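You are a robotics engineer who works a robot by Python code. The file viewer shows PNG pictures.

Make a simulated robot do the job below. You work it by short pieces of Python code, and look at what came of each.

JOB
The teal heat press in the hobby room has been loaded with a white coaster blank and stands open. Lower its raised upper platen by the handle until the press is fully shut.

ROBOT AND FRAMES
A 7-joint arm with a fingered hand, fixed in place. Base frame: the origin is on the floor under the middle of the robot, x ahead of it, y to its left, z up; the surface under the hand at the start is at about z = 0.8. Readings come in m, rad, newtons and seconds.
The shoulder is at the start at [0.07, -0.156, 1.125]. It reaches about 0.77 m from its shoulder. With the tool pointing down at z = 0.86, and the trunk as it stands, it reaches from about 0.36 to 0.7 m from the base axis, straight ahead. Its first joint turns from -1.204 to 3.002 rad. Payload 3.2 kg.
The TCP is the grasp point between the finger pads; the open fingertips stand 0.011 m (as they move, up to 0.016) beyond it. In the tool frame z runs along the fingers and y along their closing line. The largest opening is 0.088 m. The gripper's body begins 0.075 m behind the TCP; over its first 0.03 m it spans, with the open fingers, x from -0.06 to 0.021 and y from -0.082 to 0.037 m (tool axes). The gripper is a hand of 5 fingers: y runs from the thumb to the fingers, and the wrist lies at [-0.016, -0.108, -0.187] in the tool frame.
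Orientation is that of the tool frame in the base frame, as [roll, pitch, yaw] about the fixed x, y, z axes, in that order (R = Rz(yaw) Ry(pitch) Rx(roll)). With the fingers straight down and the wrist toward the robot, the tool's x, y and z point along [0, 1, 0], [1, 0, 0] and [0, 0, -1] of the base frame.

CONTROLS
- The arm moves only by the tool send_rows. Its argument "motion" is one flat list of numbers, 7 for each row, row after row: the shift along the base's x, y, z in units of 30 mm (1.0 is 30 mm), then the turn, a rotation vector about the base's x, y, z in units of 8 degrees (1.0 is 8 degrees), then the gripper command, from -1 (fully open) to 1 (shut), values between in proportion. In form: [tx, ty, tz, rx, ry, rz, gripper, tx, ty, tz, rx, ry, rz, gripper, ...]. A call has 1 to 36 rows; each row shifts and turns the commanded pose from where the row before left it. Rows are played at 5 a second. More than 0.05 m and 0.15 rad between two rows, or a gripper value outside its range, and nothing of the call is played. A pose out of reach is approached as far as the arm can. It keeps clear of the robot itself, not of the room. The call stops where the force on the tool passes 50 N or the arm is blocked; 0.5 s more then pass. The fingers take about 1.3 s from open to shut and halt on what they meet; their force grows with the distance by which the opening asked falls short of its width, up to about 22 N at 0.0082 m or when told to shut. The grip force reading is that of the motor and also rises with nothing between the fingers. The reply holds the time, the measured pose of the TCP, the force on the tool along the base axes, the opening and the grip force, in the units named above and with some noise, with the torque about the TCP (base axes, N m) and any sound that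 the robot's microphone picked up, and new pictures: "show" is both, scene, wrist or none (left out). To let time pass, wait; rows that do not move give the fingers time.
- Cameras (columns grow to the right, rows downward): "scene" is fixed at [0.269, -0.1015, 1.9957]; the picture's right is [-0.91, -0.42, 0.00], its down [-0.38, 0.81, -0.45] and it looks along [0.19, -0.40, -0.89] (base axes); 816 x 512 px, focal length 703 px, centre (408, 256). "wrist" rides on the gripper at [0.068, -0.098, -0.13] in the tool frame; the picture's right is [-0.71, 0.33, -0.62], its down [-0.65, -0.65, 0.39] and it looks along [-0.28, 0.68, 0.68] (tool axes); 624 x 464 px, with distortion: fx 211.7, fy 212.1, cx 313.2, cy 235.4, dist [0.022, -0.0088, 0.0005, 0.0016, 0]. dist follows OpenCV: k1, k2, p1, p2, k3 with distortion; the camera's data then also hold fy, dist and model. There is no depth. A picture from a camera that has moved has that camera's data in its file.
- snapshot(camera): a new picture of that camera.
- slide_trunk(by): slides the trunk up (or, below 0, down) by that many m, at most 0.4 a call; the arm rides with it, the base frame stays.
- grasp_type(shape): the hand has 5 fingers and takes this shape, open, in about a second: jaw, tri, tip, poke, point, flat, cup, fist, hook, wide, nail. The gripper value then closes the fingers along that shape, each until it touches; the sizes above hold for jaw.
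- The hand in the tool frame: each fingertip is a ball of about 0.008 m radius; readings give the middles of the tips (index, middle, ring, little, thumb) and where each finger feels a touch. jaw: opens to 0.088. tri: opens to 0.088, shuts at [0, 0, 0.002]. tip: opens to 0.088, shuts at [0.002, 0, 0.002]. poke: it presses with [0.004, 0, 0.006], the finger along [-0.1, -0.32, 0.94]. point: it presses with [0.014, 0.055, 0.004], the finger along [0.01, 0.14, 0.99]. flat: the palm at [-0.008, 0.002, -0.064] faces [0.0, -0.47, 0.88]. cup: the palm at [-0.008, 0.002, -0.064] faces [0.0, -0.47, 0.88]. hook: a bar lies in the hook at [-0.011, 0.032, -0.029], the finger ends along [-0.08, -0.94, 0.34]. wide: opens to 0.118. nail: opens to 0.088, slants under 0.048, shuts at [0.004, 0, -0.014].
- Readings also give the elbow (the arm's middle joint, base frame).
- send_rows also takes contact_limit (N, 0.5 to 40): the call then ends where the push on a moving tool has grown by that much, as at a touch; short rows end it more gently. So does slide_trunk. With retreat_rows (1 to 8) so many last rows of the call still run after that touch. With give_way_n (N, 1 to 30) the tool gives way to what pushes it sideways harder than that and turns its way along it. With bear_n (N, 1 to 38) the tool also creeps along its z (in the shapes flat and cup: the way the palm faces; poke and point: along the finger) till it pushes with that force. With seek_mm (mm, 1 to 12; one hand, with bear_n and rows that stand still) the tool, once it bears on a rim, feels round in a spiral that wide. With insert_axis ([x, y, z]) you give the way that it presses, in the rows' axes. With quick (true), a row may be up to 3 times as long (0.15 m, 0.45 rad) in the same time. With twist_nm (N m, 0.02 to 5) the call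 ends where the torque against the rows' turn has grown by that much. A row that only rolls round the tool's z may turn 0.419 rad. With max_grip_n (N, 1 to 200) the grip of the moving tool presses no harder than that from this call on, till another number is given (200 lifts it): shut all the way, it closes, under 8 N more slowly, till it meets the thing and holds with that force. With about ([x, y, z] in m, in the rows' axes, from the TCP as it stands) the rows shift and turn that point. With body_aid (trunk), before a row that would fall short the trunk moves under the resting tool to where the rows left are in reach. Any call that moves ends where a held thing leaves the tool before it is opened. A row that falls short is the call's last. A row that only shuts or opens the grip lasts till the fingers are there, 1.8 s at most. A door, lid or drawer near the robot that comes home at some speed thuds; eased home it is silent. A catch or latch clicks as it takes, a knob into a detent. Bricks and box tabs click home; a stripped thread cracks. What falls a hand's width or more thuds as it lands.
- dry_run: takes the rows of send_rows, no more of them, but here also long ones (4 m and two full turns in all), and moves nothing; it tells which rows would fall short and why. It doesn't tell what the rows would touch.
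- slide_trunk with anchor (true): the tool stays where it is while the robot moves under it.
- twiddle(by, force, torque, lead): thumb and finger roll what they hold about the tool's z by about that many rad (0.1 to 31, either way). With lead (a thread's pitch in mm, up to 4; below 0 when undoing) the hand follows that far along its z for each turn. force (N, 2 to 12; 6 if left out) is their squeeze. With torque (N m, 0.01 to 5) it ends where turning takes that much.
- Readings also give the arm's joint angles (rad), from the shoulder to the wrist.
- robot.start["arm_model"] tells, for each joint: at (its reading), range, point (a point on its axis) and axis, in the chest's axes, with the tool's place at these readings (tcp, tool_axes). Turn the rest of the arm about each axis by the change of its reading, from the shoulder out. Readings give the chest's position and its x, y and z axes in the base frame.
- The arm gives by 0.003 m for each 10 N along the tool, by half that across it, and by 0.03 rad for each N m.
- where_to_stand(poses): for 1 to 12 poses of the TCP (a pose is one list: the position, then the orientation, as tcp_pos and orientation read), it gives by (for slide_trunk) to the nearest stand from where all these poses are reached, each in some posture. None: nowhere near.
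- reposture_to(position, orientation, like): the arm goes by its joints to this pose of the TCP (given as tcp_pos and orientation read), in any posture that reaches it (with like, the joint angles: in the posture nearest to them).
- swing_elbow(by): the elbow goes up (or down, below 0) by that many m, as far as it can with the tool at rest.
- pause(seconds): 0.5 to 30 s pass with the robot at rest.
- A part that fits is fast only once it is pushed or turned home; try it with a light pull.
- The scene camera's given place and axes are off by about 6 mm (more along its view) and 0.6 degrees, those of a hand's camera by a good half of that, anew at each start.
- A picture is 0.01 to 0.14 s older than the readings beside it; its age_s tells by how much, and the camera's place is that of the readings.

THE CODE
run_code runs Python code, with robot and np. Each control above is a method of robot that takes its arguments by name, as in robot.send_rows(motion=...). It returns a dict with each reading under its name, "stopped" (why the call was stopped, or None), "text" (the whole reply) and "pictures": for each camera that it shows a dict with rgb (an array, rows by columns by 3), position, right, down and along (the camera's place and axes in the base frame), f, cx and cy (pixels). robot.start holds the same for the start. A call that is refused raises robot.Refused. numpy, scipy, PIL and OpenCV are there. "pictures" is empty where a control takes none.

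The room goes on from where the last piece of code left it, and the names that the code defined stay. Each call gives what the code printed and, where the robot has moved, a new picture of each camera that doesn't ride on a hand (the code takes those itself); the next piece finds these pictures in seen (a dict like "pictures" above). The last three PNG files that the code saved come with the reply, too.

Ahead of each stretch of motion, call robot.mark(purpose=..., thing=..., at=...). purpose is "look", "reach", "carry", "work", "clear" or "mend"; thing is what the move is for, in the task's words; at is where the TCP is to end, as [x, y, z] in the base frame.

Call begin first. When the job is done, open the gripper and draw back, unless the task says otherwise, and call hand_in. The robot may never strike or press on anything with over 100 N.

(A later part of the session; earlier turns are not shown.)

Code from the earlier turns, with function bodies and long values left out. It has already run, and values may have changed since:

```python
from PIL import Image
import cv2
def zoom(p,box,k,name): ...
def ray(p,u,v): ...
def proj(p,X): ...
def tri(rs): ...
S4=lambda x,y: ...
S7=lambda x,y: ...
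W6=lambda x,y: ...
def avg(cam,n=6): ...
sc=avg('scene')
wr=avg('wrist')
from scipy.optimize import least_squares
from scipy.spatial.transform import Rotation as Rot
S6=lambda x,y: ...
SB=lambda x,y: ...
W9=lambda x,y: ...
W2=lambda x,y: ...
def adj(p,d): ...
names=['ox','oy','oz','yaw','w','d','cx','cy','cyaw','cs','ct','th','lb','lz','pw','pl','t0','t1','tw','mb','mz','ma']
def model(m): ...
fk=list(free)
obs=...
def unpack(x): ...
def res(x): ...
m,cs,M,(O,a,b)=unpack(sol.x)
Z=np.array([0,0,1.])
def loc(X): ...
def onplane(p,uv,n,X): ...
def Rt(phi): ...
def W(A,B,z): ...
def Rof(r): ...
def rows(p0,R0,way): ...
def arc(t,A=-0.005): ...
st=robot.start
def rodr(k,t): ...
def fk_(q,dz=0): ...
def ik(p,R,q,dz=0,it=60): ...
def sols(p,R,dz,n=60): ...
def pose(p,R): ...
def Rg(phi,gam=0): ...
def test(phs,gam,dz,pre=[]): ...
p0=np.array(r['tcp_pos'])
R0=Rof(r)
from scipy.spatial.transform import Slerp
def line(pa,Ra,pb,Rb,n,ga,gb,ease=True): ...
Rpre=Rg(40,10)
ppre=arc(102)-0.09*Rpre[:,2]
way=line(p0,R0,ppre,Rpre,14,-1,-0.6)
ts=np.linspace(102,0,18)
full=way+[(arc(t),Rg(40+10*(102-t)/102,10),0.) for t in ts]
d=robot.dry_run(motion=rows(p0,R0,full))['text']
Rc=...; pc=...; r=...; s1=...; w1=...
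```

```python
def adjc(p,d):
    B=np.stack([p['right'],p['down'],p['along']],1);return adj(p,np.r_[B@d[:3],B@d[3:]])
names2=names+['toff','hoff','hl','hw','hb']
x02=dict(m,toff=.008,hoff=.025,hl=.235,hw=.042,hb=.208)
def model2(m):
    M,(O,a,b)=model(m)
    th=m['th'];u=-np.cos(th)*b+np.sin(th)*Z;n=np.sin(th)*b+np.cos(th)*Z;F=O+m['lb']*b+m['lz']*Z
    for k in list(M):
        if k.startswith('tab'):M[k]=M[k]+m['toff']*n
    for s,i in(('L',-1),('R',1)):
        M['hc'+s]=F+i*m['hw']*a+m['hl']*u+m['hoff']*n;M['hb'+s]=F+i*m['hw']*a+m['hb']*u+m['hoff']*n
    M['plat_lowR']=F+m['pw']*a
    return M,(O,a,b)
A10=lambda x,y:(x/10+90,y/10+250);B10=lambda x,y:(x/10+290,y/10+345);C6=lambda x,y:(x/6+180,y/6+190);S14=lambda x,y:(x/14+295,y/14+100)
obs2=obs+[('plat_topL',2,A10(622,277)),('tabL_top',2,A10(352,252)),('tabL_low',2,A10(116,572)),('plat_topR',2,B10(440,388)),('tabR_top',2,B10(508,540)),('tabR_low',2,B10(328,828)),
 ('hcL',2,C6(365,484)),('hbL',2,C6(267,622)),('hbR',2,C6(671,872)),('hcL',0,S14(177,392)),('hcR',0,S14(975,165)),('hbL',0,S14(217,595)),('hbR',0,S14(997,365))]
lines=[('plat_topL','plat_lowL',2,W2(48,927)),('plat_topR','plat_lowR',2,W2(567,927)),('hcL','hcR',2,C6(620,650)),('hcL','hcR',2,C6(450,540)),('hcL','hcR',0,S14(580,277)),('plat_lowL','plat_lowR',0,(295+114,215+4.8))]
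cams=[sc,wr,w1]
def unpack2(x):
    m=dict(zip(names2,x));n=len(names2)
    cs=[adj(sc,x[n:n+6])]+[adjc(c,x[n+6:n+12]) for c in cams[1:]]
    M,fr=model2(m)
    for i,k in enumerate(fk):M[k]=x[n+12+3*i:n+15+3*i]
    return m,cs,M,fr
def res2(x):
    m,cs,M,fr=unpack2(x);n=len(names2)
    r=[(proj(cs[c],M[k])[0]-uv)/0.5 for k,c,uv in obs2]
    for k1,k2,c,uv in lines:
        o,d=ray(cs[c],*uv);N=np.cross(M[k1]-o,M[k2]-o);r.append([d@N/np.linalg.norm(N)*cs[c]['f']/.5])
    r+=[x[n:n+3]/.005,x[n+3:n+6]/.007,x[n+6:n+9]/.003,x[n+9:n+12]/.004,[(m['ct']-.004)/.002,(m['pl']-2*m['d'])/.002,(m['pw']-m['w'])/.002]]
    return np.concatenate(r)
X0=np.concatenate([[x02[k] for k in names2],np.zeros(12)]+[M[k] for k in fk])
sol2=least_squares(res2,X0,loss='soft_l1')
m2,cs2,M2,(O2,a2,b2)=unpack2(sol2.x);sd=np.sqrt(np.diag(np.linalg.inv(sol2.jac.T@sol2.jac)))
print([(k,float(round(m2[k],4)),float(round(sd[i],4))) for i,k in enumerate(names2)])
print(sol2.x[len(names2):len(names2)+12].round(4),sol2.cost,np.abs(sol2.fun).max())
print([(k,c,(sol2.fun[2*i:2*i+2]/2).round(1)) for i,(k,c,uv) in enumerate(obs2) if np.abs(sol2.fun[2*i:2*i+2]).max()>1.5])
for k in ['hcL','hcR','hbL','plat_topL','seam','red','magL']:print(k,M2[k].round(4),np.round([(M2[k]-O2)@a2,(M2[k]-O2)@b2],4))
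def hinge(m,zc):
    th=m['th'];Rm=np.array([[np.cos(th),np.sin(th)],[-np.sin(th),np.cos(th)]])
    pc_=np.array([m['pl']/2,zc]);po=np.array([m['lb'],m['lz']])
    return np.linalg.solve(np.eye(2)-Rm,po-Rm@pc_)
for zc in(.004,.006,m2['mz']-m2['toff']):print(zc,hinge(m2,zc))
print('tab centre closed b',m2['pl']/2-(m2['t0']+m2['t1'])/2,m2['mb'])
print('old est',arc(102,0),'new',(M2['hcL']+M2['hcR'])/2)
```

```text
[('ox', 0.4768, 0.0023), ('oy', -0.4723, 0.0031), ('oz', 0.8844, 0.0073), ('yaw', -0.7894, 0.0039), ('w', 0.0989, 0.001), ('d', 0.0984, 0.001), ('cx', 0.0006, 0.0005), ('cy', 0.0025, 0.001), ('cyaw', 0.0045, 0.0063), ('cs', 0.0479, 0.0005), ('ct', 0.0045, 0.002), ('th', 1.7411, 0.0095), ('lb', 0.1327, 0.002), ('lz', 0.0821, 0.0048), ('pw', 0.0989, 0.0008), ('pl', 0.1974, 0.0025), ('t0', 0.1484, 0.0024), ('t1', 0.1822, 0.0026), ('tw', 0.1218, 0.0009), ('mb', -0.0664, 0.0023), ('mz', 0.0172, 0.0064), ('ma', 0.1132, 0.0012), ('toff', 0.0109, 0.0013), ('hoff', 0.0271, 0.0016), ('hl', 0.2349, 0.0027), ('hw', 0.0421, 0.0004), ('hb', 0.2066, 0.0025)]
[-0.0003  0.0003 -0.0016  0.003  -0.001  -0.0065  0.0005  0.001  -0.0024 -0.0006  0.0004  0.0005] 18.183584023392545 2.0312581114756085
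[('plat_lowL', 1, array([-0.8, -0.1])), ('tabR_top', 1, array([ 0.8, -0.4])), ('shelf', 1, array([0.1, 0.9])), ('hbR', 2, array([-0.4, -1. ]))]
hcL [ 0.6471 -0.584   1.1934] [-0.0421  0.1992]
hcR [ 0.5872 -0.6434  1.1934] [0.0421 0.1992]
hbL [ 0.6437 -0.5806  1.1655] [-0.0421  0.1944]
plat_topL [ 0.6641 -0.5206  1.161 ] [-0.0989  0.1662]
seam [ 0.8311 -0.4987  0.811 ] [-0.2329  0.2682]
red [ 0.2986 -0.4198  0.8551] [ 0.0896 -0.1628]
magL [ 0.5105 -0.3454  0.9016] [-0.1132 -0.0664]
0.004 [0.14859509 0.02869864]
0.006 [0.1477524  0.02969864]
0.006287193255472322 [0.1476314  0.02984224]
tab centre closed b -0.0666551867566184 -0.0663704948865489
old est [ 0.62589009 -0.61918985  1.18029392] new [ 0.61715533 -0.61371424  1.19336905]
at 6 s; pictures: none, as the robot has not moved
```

```python
O,a,b=O2,a2,b2
Hb,Hz=0.148,O[2]+0.0295
hc=loc((M2['hcL']+M2['hcR'])/2);rad=np.hypot(hc[1]-Hb,hc[2]-Hz);T0=np.degrees(np.arctan2(hc[2]-Hz,Hb-hc[1]));T1=T0-np.degrees(m2['th'])
print(rad,T0,T1)
A0=-0.009;DEP=0.004
def phi(t): return np.interp(-t,[-T0,-50,-25,0],[38,46,50,50])
def tp(t,dy=0,dz=0):
    R=Rg(phi(t),10);return arc(t,A0)+(DEP+dz)*R[:,2]+dy*R[:,1],R
pn,Rn=tp(T0,0.004,-0.024)
way=line(pc,Rc,pn,Rn,6,-0.6,0.25)
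full=way+[(*tp(t),0.25) for t in np.linspace(T0,-1,24)]
d=robot.dry_run(motion=rows(pc,Rc,full))['text'];print(d)
if d.startswith('every'):
    r=robot.send_rows(motion=rows(pc,Rc,way));print(r['text']);pc,Rc=pn,Rn
    w2=avg('wrist',4);w2a=adjc(w2,sol2.x[len(names2)+6:len(names2)+12])
    def over(p,box,k,segs,name):
        im=np.array(Image.fromarray(p['rgb']).crop(box).resize(((box[2]-box[0])*k,(box[3]-box[1])*k),Image.BICUBIC))
        for X,Y in segs:
            uv=(proj(p,np.linspace(X,Y,12))-box[:2])*k
            cv2.polylines(im,[uv.round().astype(np.int32)],False,(255,0,0),1)
        Image.fromarray(im).save(name)
    over(w2a,(180,180,400,380),6,[(M2['hbL'],M2['hcL']),(M2['hcL'],M2['hcR']),(M2['hcR'],M2['hbR']),(M2['plat_topL'],M2['plat_topR'])],'a.png')
    print(pn,Rof(r).T@(arc(T0,A0)-r['tcp_pos']))
```

```text
0.2841058690161973 100.38949902816599 0.6304641731361897
every row is in reach
fingertips at the last pose, as now bent (base frame): [[0.413, -0.383, 0.935], [0.405, -0.399, 0.936], [0.393, -0.413, 0.935], [0.37, -0.417, 0.941], [0.371, -0.352, 0.871]]
clock: 7.4
tcp_pos: [0.6147, -0.604, 1.2124]
orientation: [2.473, -0.138, 0.895]
wrist_force: [0.0, -0.1, 0.3]
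torque: [0.01, -0.01, -0.02]
finger_gap: 0.0338
gripper_force: 0.0
shape: jaw
fingertips: [[0.0084, 0.0213, 0.0032], [-0.0101, 0.0253, 0.0033], [-0.0274, 0.0247, 0.0005], [-0.0438, 0.0248, -0.0115], [0.0006, -0.0252, 0.0021]]
joint angles: [2.108, 0.25, -1.117, 1.007, -1.038, 0.433, 1.904]
elbow: [0.2776, -0.239, 1.3155]
joints allow a turn about the tool's z of: [0.175, -0.698]
trunk travel left (down, up): [-0.835, 0.005]
chest position: [0.0007, -0.0023, 1.2065]
chest axes: [[1.0, 0.0, -0.0009], [0.0, 1.0, 0.0019], [0.0009, -0.0019, 1.0]]
[ 0.61475931 -0.60345061  1.21135248] [ 0.00025316 -0.00485977  0.02069122]
at 7 s; pictures: scene, a.png
```

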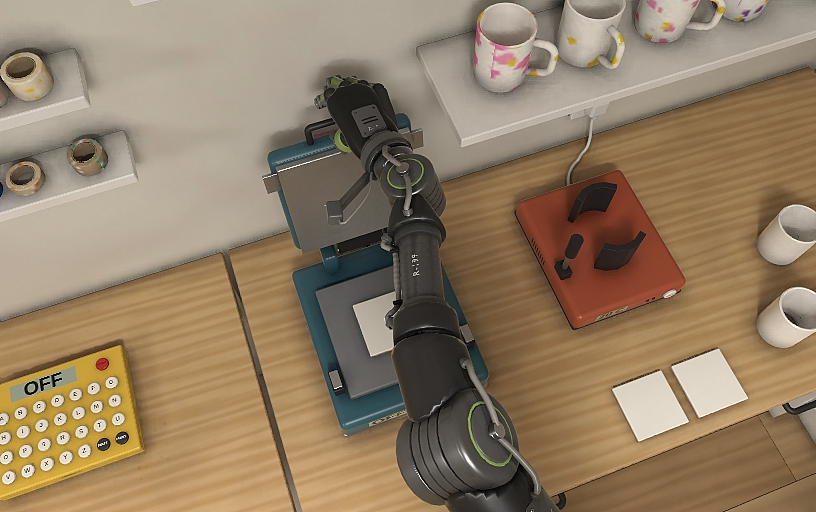

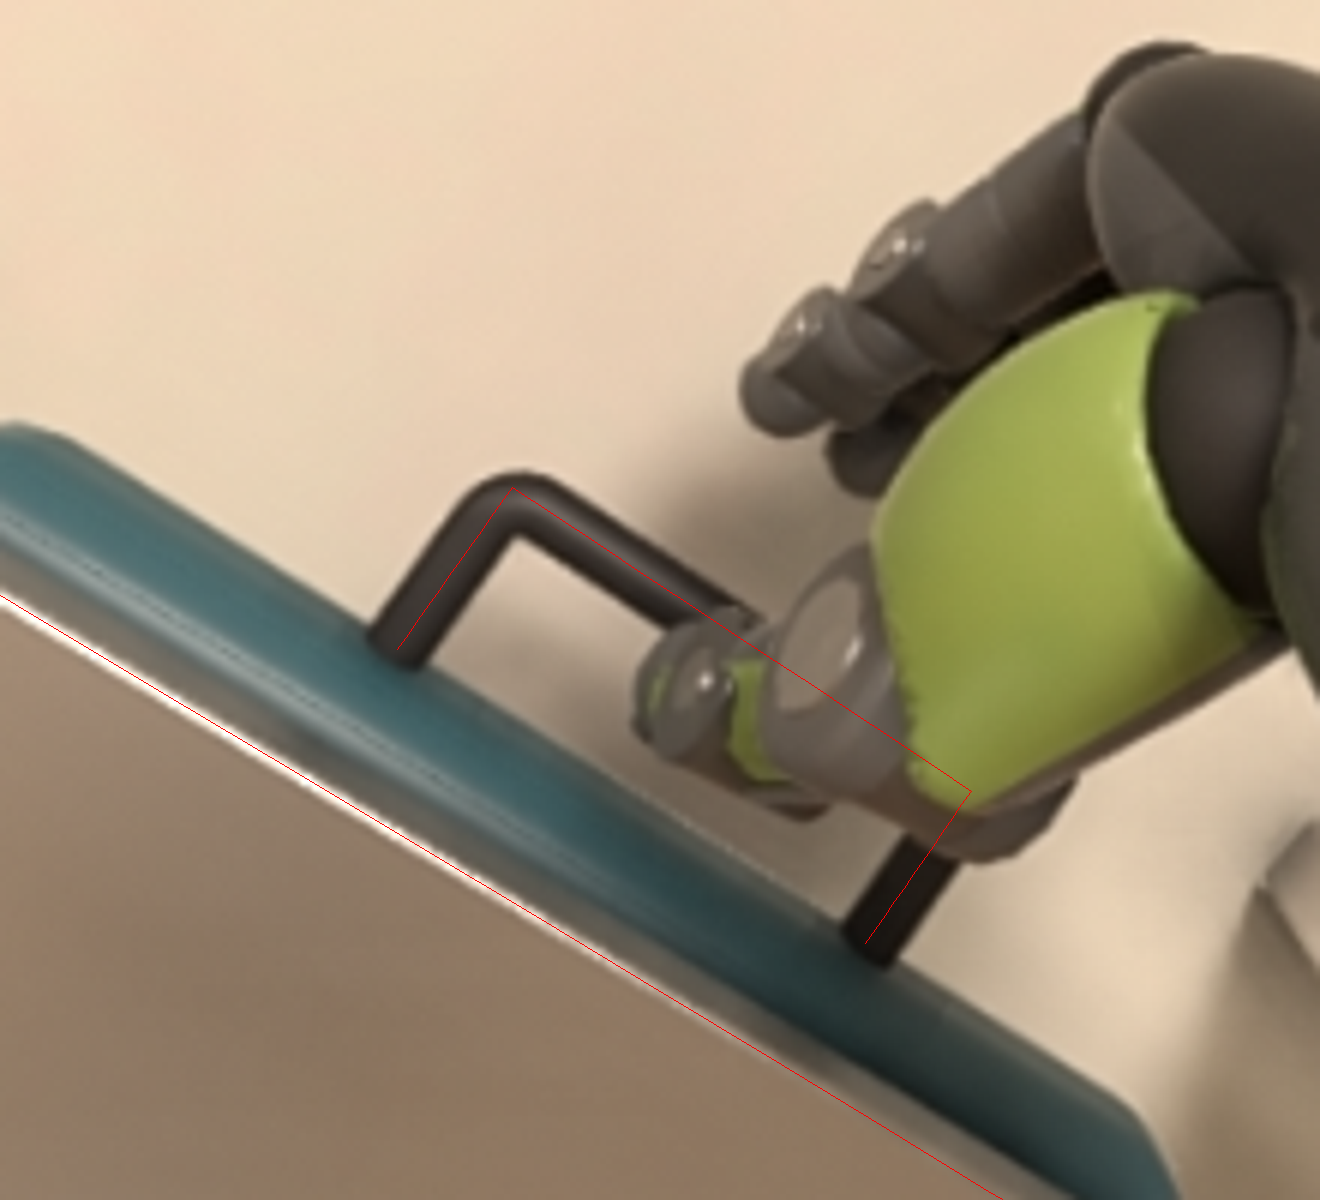

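```python
Rm=Rof(r);tips=np.array(r['fingertips'])@Rm.T+r['tcp_pos']
print(((proj(w2a,tips)-180)*6).round(),((proj(w2,tips)-180)*6).round())
pg,Rgp=tp(T0,0.002,0)
way=line(pc,Rc,pg,Rgp,4,0.25,0.45)
r=robot.send_rows(motion=rows(pc,Rc,way),contact_limit=5);print(r['text'])
if r['stopped'] is None:
    pc,Rc=pg,Rgp
    p1,R1=tp(T0)
    r=robot.send_rows(motion=rows(pc,Rc,[(p1,R1,0.75),(p1,R1,1),(p1,R1,1)]));print(r['text']);pc,Rc=p1,R1
w3=avg('wrist',3);w3a=adjc(w3,sol2.x[len(names2)+6:len(names2)+12])
over(w3a,(180,170,400,370),6,[(M2['hbL'],M2['hcL']),(M2['hcL'],M2['hcR']),(M2['hcR'],M2['hbR']),(M2['plat_topL'],M2['plat_topR'])],'a.png')
```

```text
[[ 792.  412.]
 [ 884.  469.]
 [ 969.  533.]
 [1095.  575.]
 [ 720.  703.]] [[ 796.  420.]
 [ 888.  478.]
 [ 975.  543.]
 [1102.  585.]
 [ 723.  718.]]
clock: 8.9
tcp_pos: [0.6274, -0.6096, 1.1912]
orientation: [2.472, -0.139, 0.893]
wrist_force: [0.0, -0.3, 0.2]
torque: [0.02, -0.01, 0.01]
finger_gap: 0.0239
gripper_force: 0.1
shape: jaw
fingertips: [[0.0077, 0.017, 0.0031], [-0.0099, 0.02, 0.0033], [-0.0275, 0.02, 0.0012], [-0.0438, 0.0206, -0.012], [0.0002, -0.0198, 0.0021]]
joint angles: [2.04, 0.304, -1.086, 0.908, -1.023, 0.396, 1.909]
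elbow: [0.2827, -0.2542, 1.2981]
joints allow a turn about the tool's z of: [0.175, -0.524]
trunk travel left (down, up): [-0.835, 0.005]
chest position: [0.0008, -0.0025, 1.2065]
chest axes: [[1.0, 0.0, -0.001], [0.0, 1.0, 0.002], [0.001, -0.002, 1.0]]
clock: 10.9
tcp_pos: [0.6258, -0.6085, 1.1887]
orientation: [2.476, -0.139, 0.894]
wrist_force: [-3.4, 2.9, -0.3]
mean force: [-2.82, 2.18, -0.04]
torque: [-0.02, -0.05, 0.07]
finger_gap: 0.0037
gripper_force: 21.8
shape: jaw
fingertips: [[0.0084, 0.0081, 0.0012], [-0.0093, 0.0047, 0.0015], [-0.0272, 0.0052, 0.0004], [-0.0436, 0.026, -0.0115], [-0.0013, -0.0097, 0.0016]]
touch: [[0.0078, 0.0041, -0.0017], [-0.0093, 0.002, -0.0013], [-0.0272, 0.0031, -0.0068], -, [-0.0004, -0.0058, -0.0027]]
joint angles: [2.039, 0.295, -1.084, 0.93, -0.99, 0.403, 1.876]
elbow: [0.2821, -0.25, 1.3013]
joints allow a turn about the tool's z of: [0.175, -0.524]
trunk travel left (down, up): [-0.835, 0.005]
chest position: [0.0007, -0.0023, 1.2065]
chest axes: [[1.0, 0.0, -0.0009], [0.0, 1.0, 0.002], [0.0009, -0.002, 1.0]]
at 11 s; pictures: scene, a.png
```

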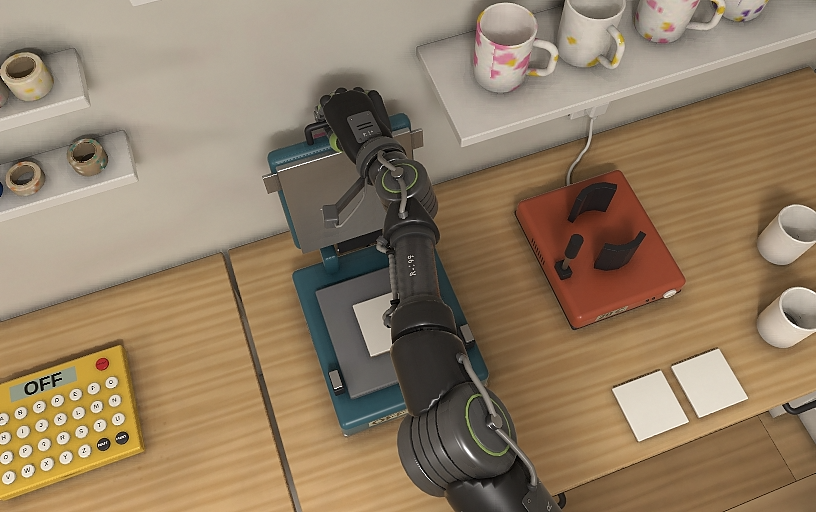

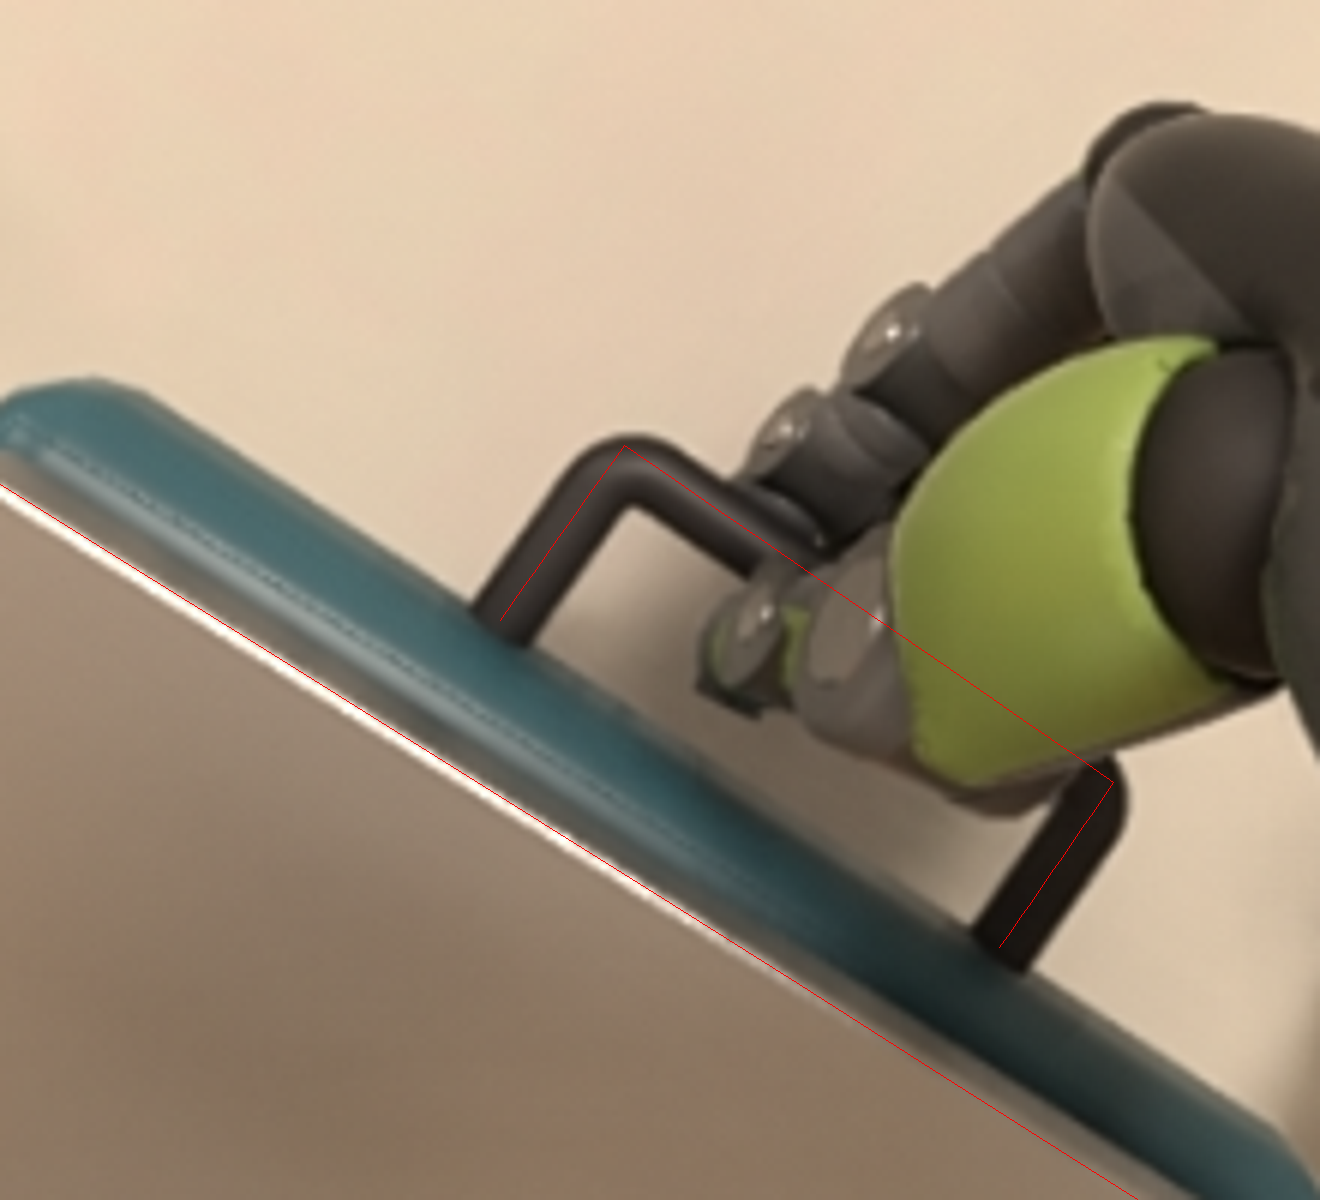

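```python
robot.mark(purpose='work',thing='upper platen, lowered by its handle',at=[float(v) for v in tp(T1)[0]])
def report(r,t,name='a.png'):
    F=np.array(r.get('mean force',r['wrist_force']));tt=np.radians(t)
    er=-np.cos(tt)*b+np.sin(tt)*Z;et=-np.sin(tt)*b-np.cos(tt)*Z
    print('F radial,closing,side',round(F@er,1),round(F@et,1),round(F@a,1),'pos err',(np.array(r['tcp_pos'])-pc).round(4))
    w=avg('wrist',3);wa=adjc(w,sol2.x[len(names2)+6:len(names2)+12])
    H=W(0,Hb,Hz);Q=Rot.from_rotvec(a*np.radians(T0-t)).as_matrix()
    N={k:H+Q@(M2[k]-H) for k in M2}
    over(wa,(120,130,440,400),4,[(N['hbL'],N['hcL']),(N['hcL'],N['hcR']),(N['hcR'],N['hbR']),(N['plat_topL'],N['plat_topR']),(N['plat_topL'],N['plat_lowL']),(M2['pad_FL'],M2['pad_FR']),(M2['pad_FL'],M2['pad_BL'])],name)
    return w
way=[(*tp(t),1) for t in np.linspace(T0,80,9)[1:]]
r=robot.send_rows(motion=rows(pc,Rc,way),contact_limit=22);print(r['text'])
pc,Rc=way[-1][:2]
w4=report(r,80)
```

```text
clock: 15.4
tcp_pos: [0.5558, -0.5384, 1.1895]
orientation: [2.417, -0.13, 0.902]
wrist_force: [1.4, -4.7, -3.5]
torque: [-0.11, -0.03, 0.09]
finger_gap: 0.0037
gripper_force: 22.3
shape: jaw
fingertips: [[0.0084, 0.0081, 0.0012], [-0.0093, 0.0047, 0.0015], [-0.0283, 0.0039, 0.0007], [-0.0436, 0.026, -0.0115], [-0.0004, -0.0097, 0.001]]
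touch: [[0.0092, 0.0032, -0.0024], [-0.0091, 0.002, -0.0028], [-0.0277, 0.0032, -0.0074], -, [0.0002, -0.0061, -0.004]]
joint angles: [2.119, -0.138, -1.197, 1.669, -0.482, 0.686, 1.468]
elbow: [0.287, -0.1478, 1.3328]
joints allow a turn about the tool's z of: [2.094, -1.745]
trunk travel left (down, up): [-0.835, 0.005]
chest position: [0.0028, -0.004, 1.2103]
chest axes: [[1.0, 0.0, -0.0018], [0.0001, 1.0, 0.0036], [0.0018, -0.0036, 1.0]]
F radial,closing,side -4.2 -3.6 2.3 pos err [ 0.0008 -0.0011 -0.0012]
code16:21: RuntimeWarning: invalid value encountered in cast
  cv2.polylines(im,[uv.round().astype(np.int32)],False,(255,0,0),1)
at 15 s; pictures: scene, a.png
```

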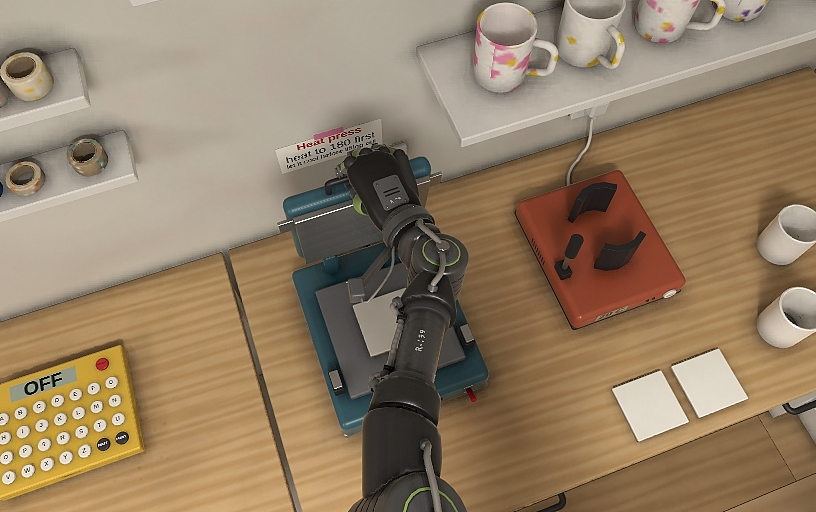

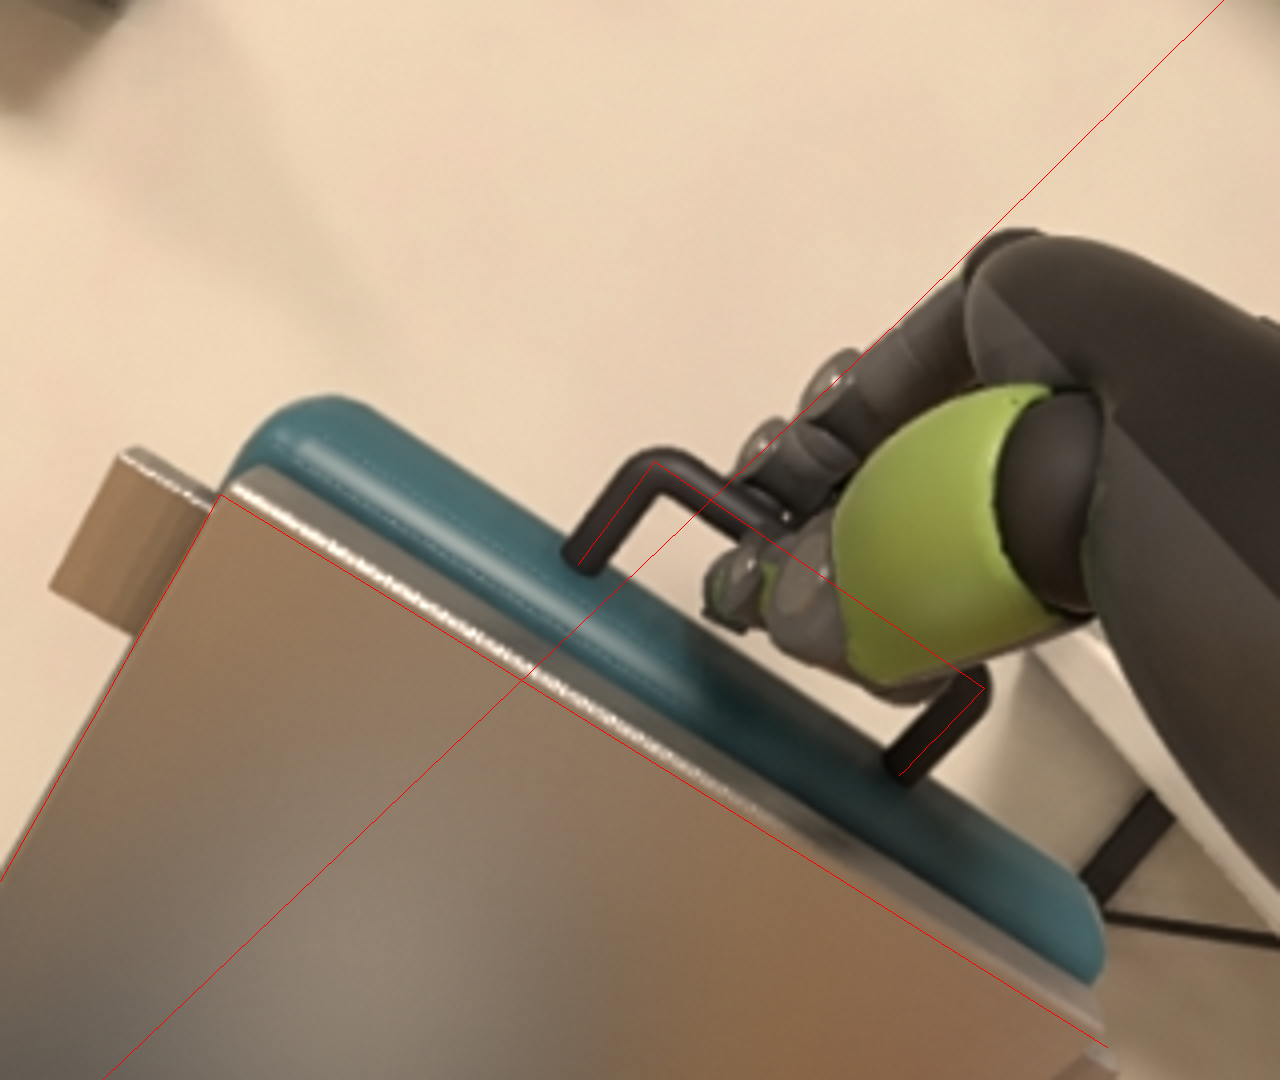

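```python
full=[(*tp(t),1) for t in np.linspace(80,-1,28)[1:]]
d=robot.dry_run(motion=rows(pc,Rc,full))['text'];print(d)
if d.startswith('every'):
    way=[(*tp(t),1) for t in np.linspace(80,45,13)[1:]]
    r=robot.send_rows(motion=rows(pc,Rc,way));print(r['text'])
    pc,Rc=way[-1][:2]
    w5=report(r,45)
    s5=avg('scene',4);zoom(s5,(265,105,400,185),8,'b.png')
```

```text
every row is in reach
fingertips at the last pose, as now bent (base frame): [[0.399, -0.368, 0.913], [0.387, -0.382, 0.908], [0.374, -0.395, 0.906], [0.367, -0.412, 0.929], [0.386, -0.367, 0.898]]
clock: 18.3
tcp_pos: [0.4492, -0.4329, 1.1103]
orientation: [2.318, -0.116, 0.911]
wrist_force: [4.7, -5.2, -3.7]
torque: [-0.02, -0.06, 0.04]
finger_gap: 0.0037
gripper_force: 21.5
shape: jaw
fingertips: [[0.0084, 0.0081, 0.0012], [-0.0092, 0.0039, 0.0021], [-0.0283, 0.0039, 0.0007], [-0.0436, 0.026, -0.0115], [0.0, -0.0083, 0.0008]]
touch: [[0.0092, 0.0046, -0.0032], [-0.0088, 0.0025, -0.0052], [-0.0272, 0.0038, -0.0094], -, [0.0009, -0.0042, -0.0057]]
joint angles: [2.489, -0.187, -0.747, 2.384, 0.024, 1.107, 0.66]
elbow: [0.2401, -0.1273, 1.3929]
joints allow a turn about the tool's z of: [0.873, -3.84]
trunk travel left (down, up): [-0.835, 0.005]
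chest position: [0.0043, -0.005, 1.2089]
chest axes: [[1.0, 0.0001, -0.0023], [-0.0001, 1.0, 0.0031], [0.0023, -0.0031, 1.0]]
F radial,closing,side -7.6 -2.3 0.3 pos err [ 0.0007 -0.003  -0.0018]
at 18 s; pictures: scene, a.png, b.png
```

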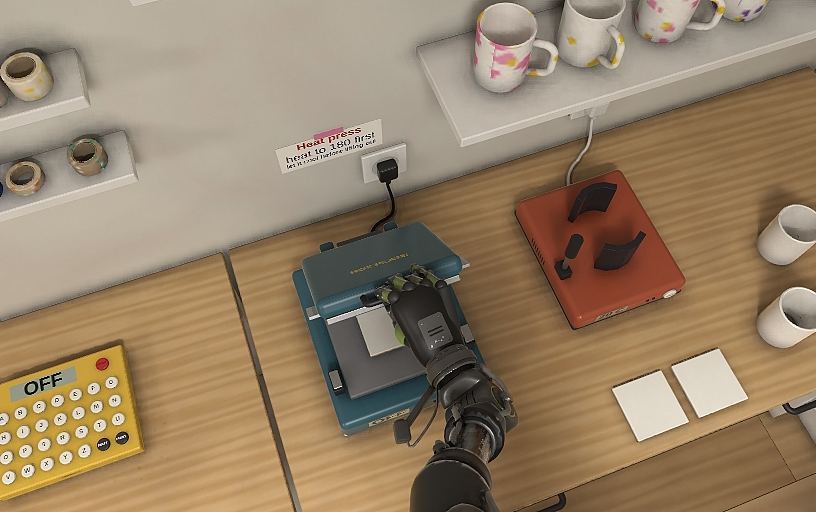

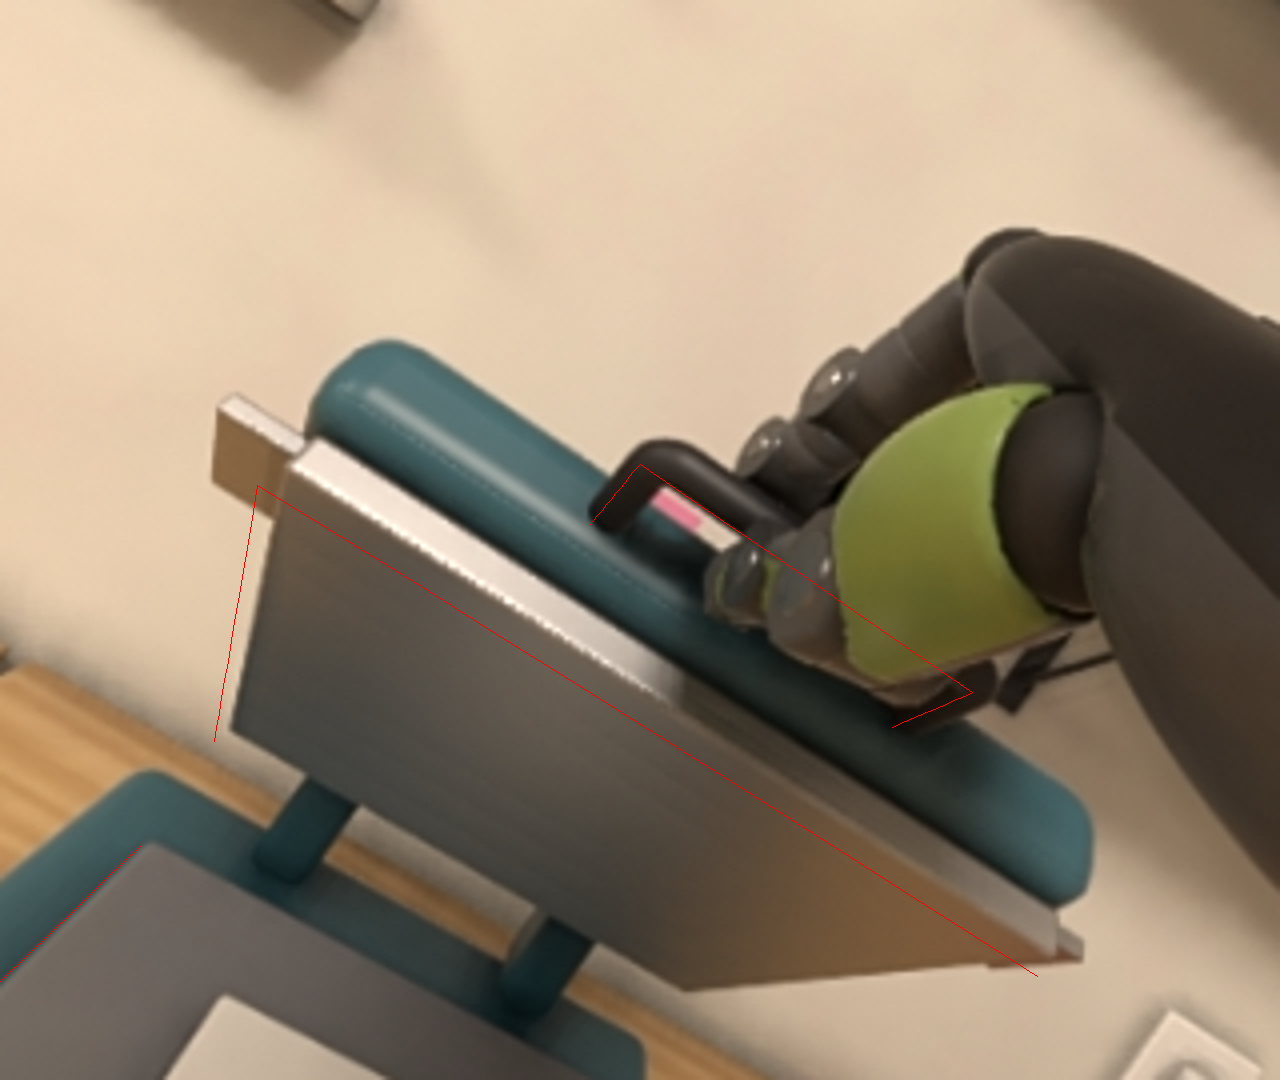

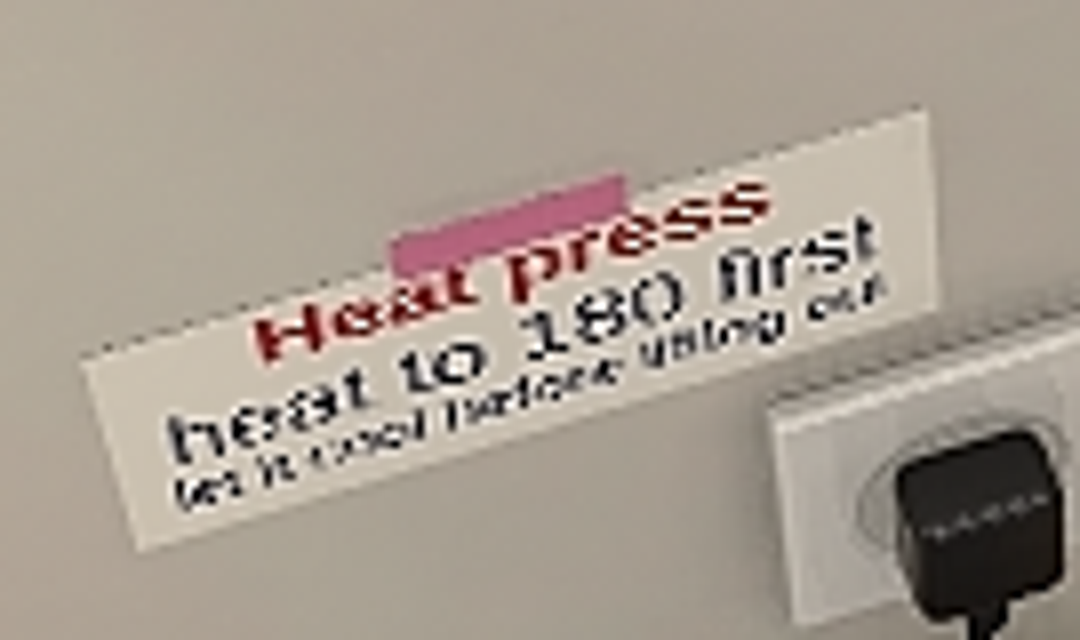

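```python
D4=lambda x,y:(x/4+120,y/4+130)
o5=[('plat_topL',D4(291,463)),('plat_lowL',D4(232,728)),('plat_lowR',D4(687,991)),('plat_topR',D4(1057,955)),('tabL_top',D4(219,406)),('tabL_low',D4(212,481)),('hbL',D4(612,512))]
o5f=[('pad_BL',D4(148,840)),('coast_BL',D4(226,996))]
o4=[('plat_topL',D4(230,484)),('tabL_top',D4(121,452)),('tabL_low',D4(48,586)),('hbL',D4(582,556)),('hbR',D4(903,770))]
n2=len(sol2.x)
def res3(x):
    m,cs,M,(O_,a_,b_)=unpack2(x[:n2]);hb,hz,d4,d5,zc=x[n2:];dw=x[len(names2)+6:len(names2)+12]
    H=O_+hb*b_+hz*Z;r=[res2(x[:n2])]
    for w,ob,dd in((w4,o4,d4),(w5,o5,d5)):
        c=adjc(w,dw);Q=Rot.from_rotvec(a_*dd).as_matrix()
        r+=[(proj(c,H+Q@(M[k]-H))[0]-uv)/.6 for k,uv in ob]
    r+=[(proj(c,M[k])[0]-uv)/.6 for k,uv in o5f]
    r.append((hinge(m,zc)-[hb,hz])/.001);r.append([(zc-.005)/.002])
    return np.concatenate(r)
sol3=least_squares(res3,np.r_[sol2.x,.148,.0295,np.radians(20),np.radians(55),.005],loss='soft_l1')
m3,cs3,M3,(O3,a3,b3)=unpack2(sol3.x[:n2]);hb,hz,d4,d5,zc=sol3.x[n2:]
H3=O3+hb*b3+hz*Z;h3=(M3['hcL']+M3['hcR'])/2
print(sol3.cost,'hinge',loc(H3),'was',Hb,Hz,'handle',loc(h3),hc,np.degrees([m3['th'],d4,d5]),zc,np.degrees(m3['yaw']-m2['yaw']))
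for dd in(d4,d5,np.radians(80),m3['th']):
    X=loc(H3+Rot.from_rotvec(a3*dd).apply(h3-H3));print(np.degrees(dd).round(1),X.round(4),'r',np.hypot(X[1]-Hb,X[2]-Hz).round(4),'t',np.degrees(np.arctan2(X[2]-Hz,Hb-X[1])).round(1))
print(loc(M3['red']))
```

```text
31.08128590461298 hinge [-0.00058645  0.13831531  0.91908022] was 0.148 0.9139212262623655 handle [-0.00114589  0.19324645  1.19459253] [0.         0.19923533 1.19336905] [100.1701843   20.30862753  55.37831055] 0.006862478638999354 0.5835025426409552
20.3 [-0.0001  0.0942  1.1965] r 0.2877 t 79.2
55.4 [ 0.0014 -0.0572  1.1208] r 0.2914 t 45.2
80.0 [ 0.0021 -0.1235  1.021 ] r 0.2918 t 21.5
100.2 [ 0.0023 -0.1426  0.9245] r 0.2907 t 2.1
[ 0.08993415 -0.17032222  0.86957394]
at 18 s; pictures: none, as the robot has not moved
```

```python
s=robot.snapshot(camera='wrist');print(s['text'])
Rm=Rof(s);print('err',np.array(s['tcp_pos'])-pc,Rot.from_matrix(Rm@Rc.T).as_rotvec())
c=s['pictures']['wrist'];print(Rm.T@(c['position']-s['tcp_pos']),Rm.T@c['along'])
print(np.array(w5['position'])-c['position'])
full=[(*tp(t),1) for t in np.linspace(45,-1.5,24)[1:]]
print(robot.dry_run(motion=rows(pc,Rc,full))['text'])
```

```text
taken
Traceback (most recent call last):
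  File "code21", line 3, in <module>
    Rm=Rof(s);print('err',np.array(s['tcp_pos'])-pc,Rot.from_matrix(Rm@Rc.T).as_rotvec())
  File "code7", line 6, in Rof
    def Rof(r): return Rot.from_euler('xyz',r['orientation']).as_matrix()
                                            ~^^^^^^^^^^^^^^^
KeyError: 'orientation'
at 18 s; pictures: none, as the robot has not moved
```

```python
print(s.keys())
def B(p): return np.stack([p['right'],p['down'],p['along']],1)
Rs=Rof(st);Bt=Rs.T@B(wr);ct=Rs.T@(wr['position']-np.array(st['tcp_pos']))
for w,t in((w3,T0),(w4,80),(w5,45),(s['pictures']['wrist'],45)):
    Rm=B(w)@Bt.T;pm=w['position']-Rm@ct;p_,R_=tp(t)
    print(t,'err (a,b,z)',(loc(pm)-loc(p_)).round(4),'tool',(R_.T@(pm-p_)).round(4),Rot.from_matrix(Rm@R_.T).as_rotvec().round(4))
full=[(*tp(t),1) for t in np.linspace(45,-1.5,24)[1:]]
print(robot.dry_run(motion=rows(pc,Rc,full))['text'])
```

```text
dict_keys(['stopped', 'text', 'taken', 'pictures'])
100.38949902816599 err (a,b,z) [-0.0003 -0.0011 -0.0029] tool [ 0.     -0.0027  0.0016] [0.0035 0.0008 0.0072]
80 err (a,b,z) [-0.0004  0.0012 -0.0024] tool [-0.     -0.0007  0.0026] [ 0.0004 -0.0012  0.0063]
45 err (a,b,z) [ 0.0017  0.0025 -0.0004] tool [-0.0021  0.0014  0.0018] [-0.0031 -0.0021  0.0029]
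45 err (a,b,z) [ 0.0017  0.0025 -0.0004] tool [-0.0021  0.0014  0.0018] [-0.0031 -0.0021  0.0029]
every row is in reach
fingertips at the last pose, as now bent (base frame): [[0.399, -0.369, 0.91], [0.387, -0.382, 0.905], [0.375, -0.395, 0.904], [0.367, -0.413, 0.927], [0.387, -0.368, 0.897]]
at 18 s; pictures: scene
```

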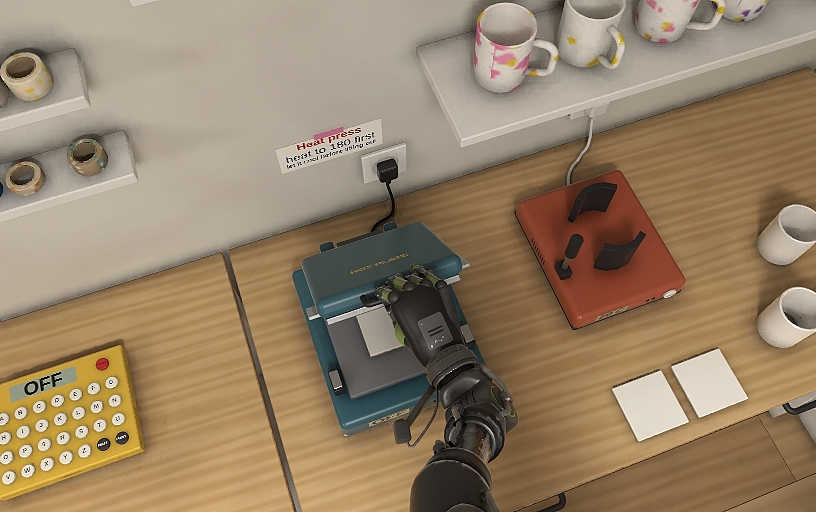

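```python
def phi(t): return np.interp(-t,[-T0,-50,-45,-25,0],[38,46,46.8,52,54])
full=[(*tp(t),1) for t in np.linspace(45,-2,24)[1:]]
d=robot.dry_run(motion=rows(pc,Rc,full))['text'];print(d)
if d.startswith('every'):
    way=[(*tp(t),1) for t in np.linspace(45,10,15)[1:]]
    r=robot.send_rows(motion=rows(pc,Rc,way));print(r['text'])
    pc,Rc=way[-1][:2]
    w6=report(r,10);zoom(w6,(0,0,624,464),2,'b.png')
```

```text
every row is in reach
fingertips at the last pose, as now bent (base frame): [[0.399, -0.368, 0.908], [0.387, -0.381, 0.903], [0.375, -0.395, 0.902], [0.366, -0.411, 0.925], [0.387, -0.368, 0.894]]
clock: 21.6
tcp_pos: [0.3944, -0.3768, 0.9612]
orientation: [2.208, -0.105, 0.918]
wrist_force: [4.4, -5.9, -0.1]
torque: [0.01, 0.0, 0.07]
finger_gap: 0.0027
gripper_force: 21.9
shape: jaw
fingertips: [[0.0062, 0.0075, 0.0019], [-0.0112, 0.0033, 0.0016], [-0.0282, 0.0031, -0.0014], [-0.0436, 0.026, -0.0115], [-0.0004, -0.0083, 0.0015]]
touch: [[0.0063, 0.0036, -0.0075], [-0.0101, 0.0011, -0.0041], [-0.0291, 0.0049, -0.0123], -, [-0.0001, -0.0049, -0.0071]]
joint angles: [1.881, 0.061, -0.367, 2.279, 0.468, 1.775, 0.567]
elbow: [0.3169, -0.1817, 1.2615]
joints allow a turn about the tool's z of: [3.142, -2.094]
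trunk travel left (down, up): [-0.835, 0.005]
chest position: [0.0029, -0.0034, 1.2088]
chest axes: [[1.0, 0.0, -0.0016], [0.0, 1.0, 0.0028], [0.0016, -0.0028, 1.0]]
F radial,closing,side -7.2 -1.2 1.0 pos err [ 0.0013 -0.0027  0.0003]
at 22 s; pictures: scene, a.png, b.png
```

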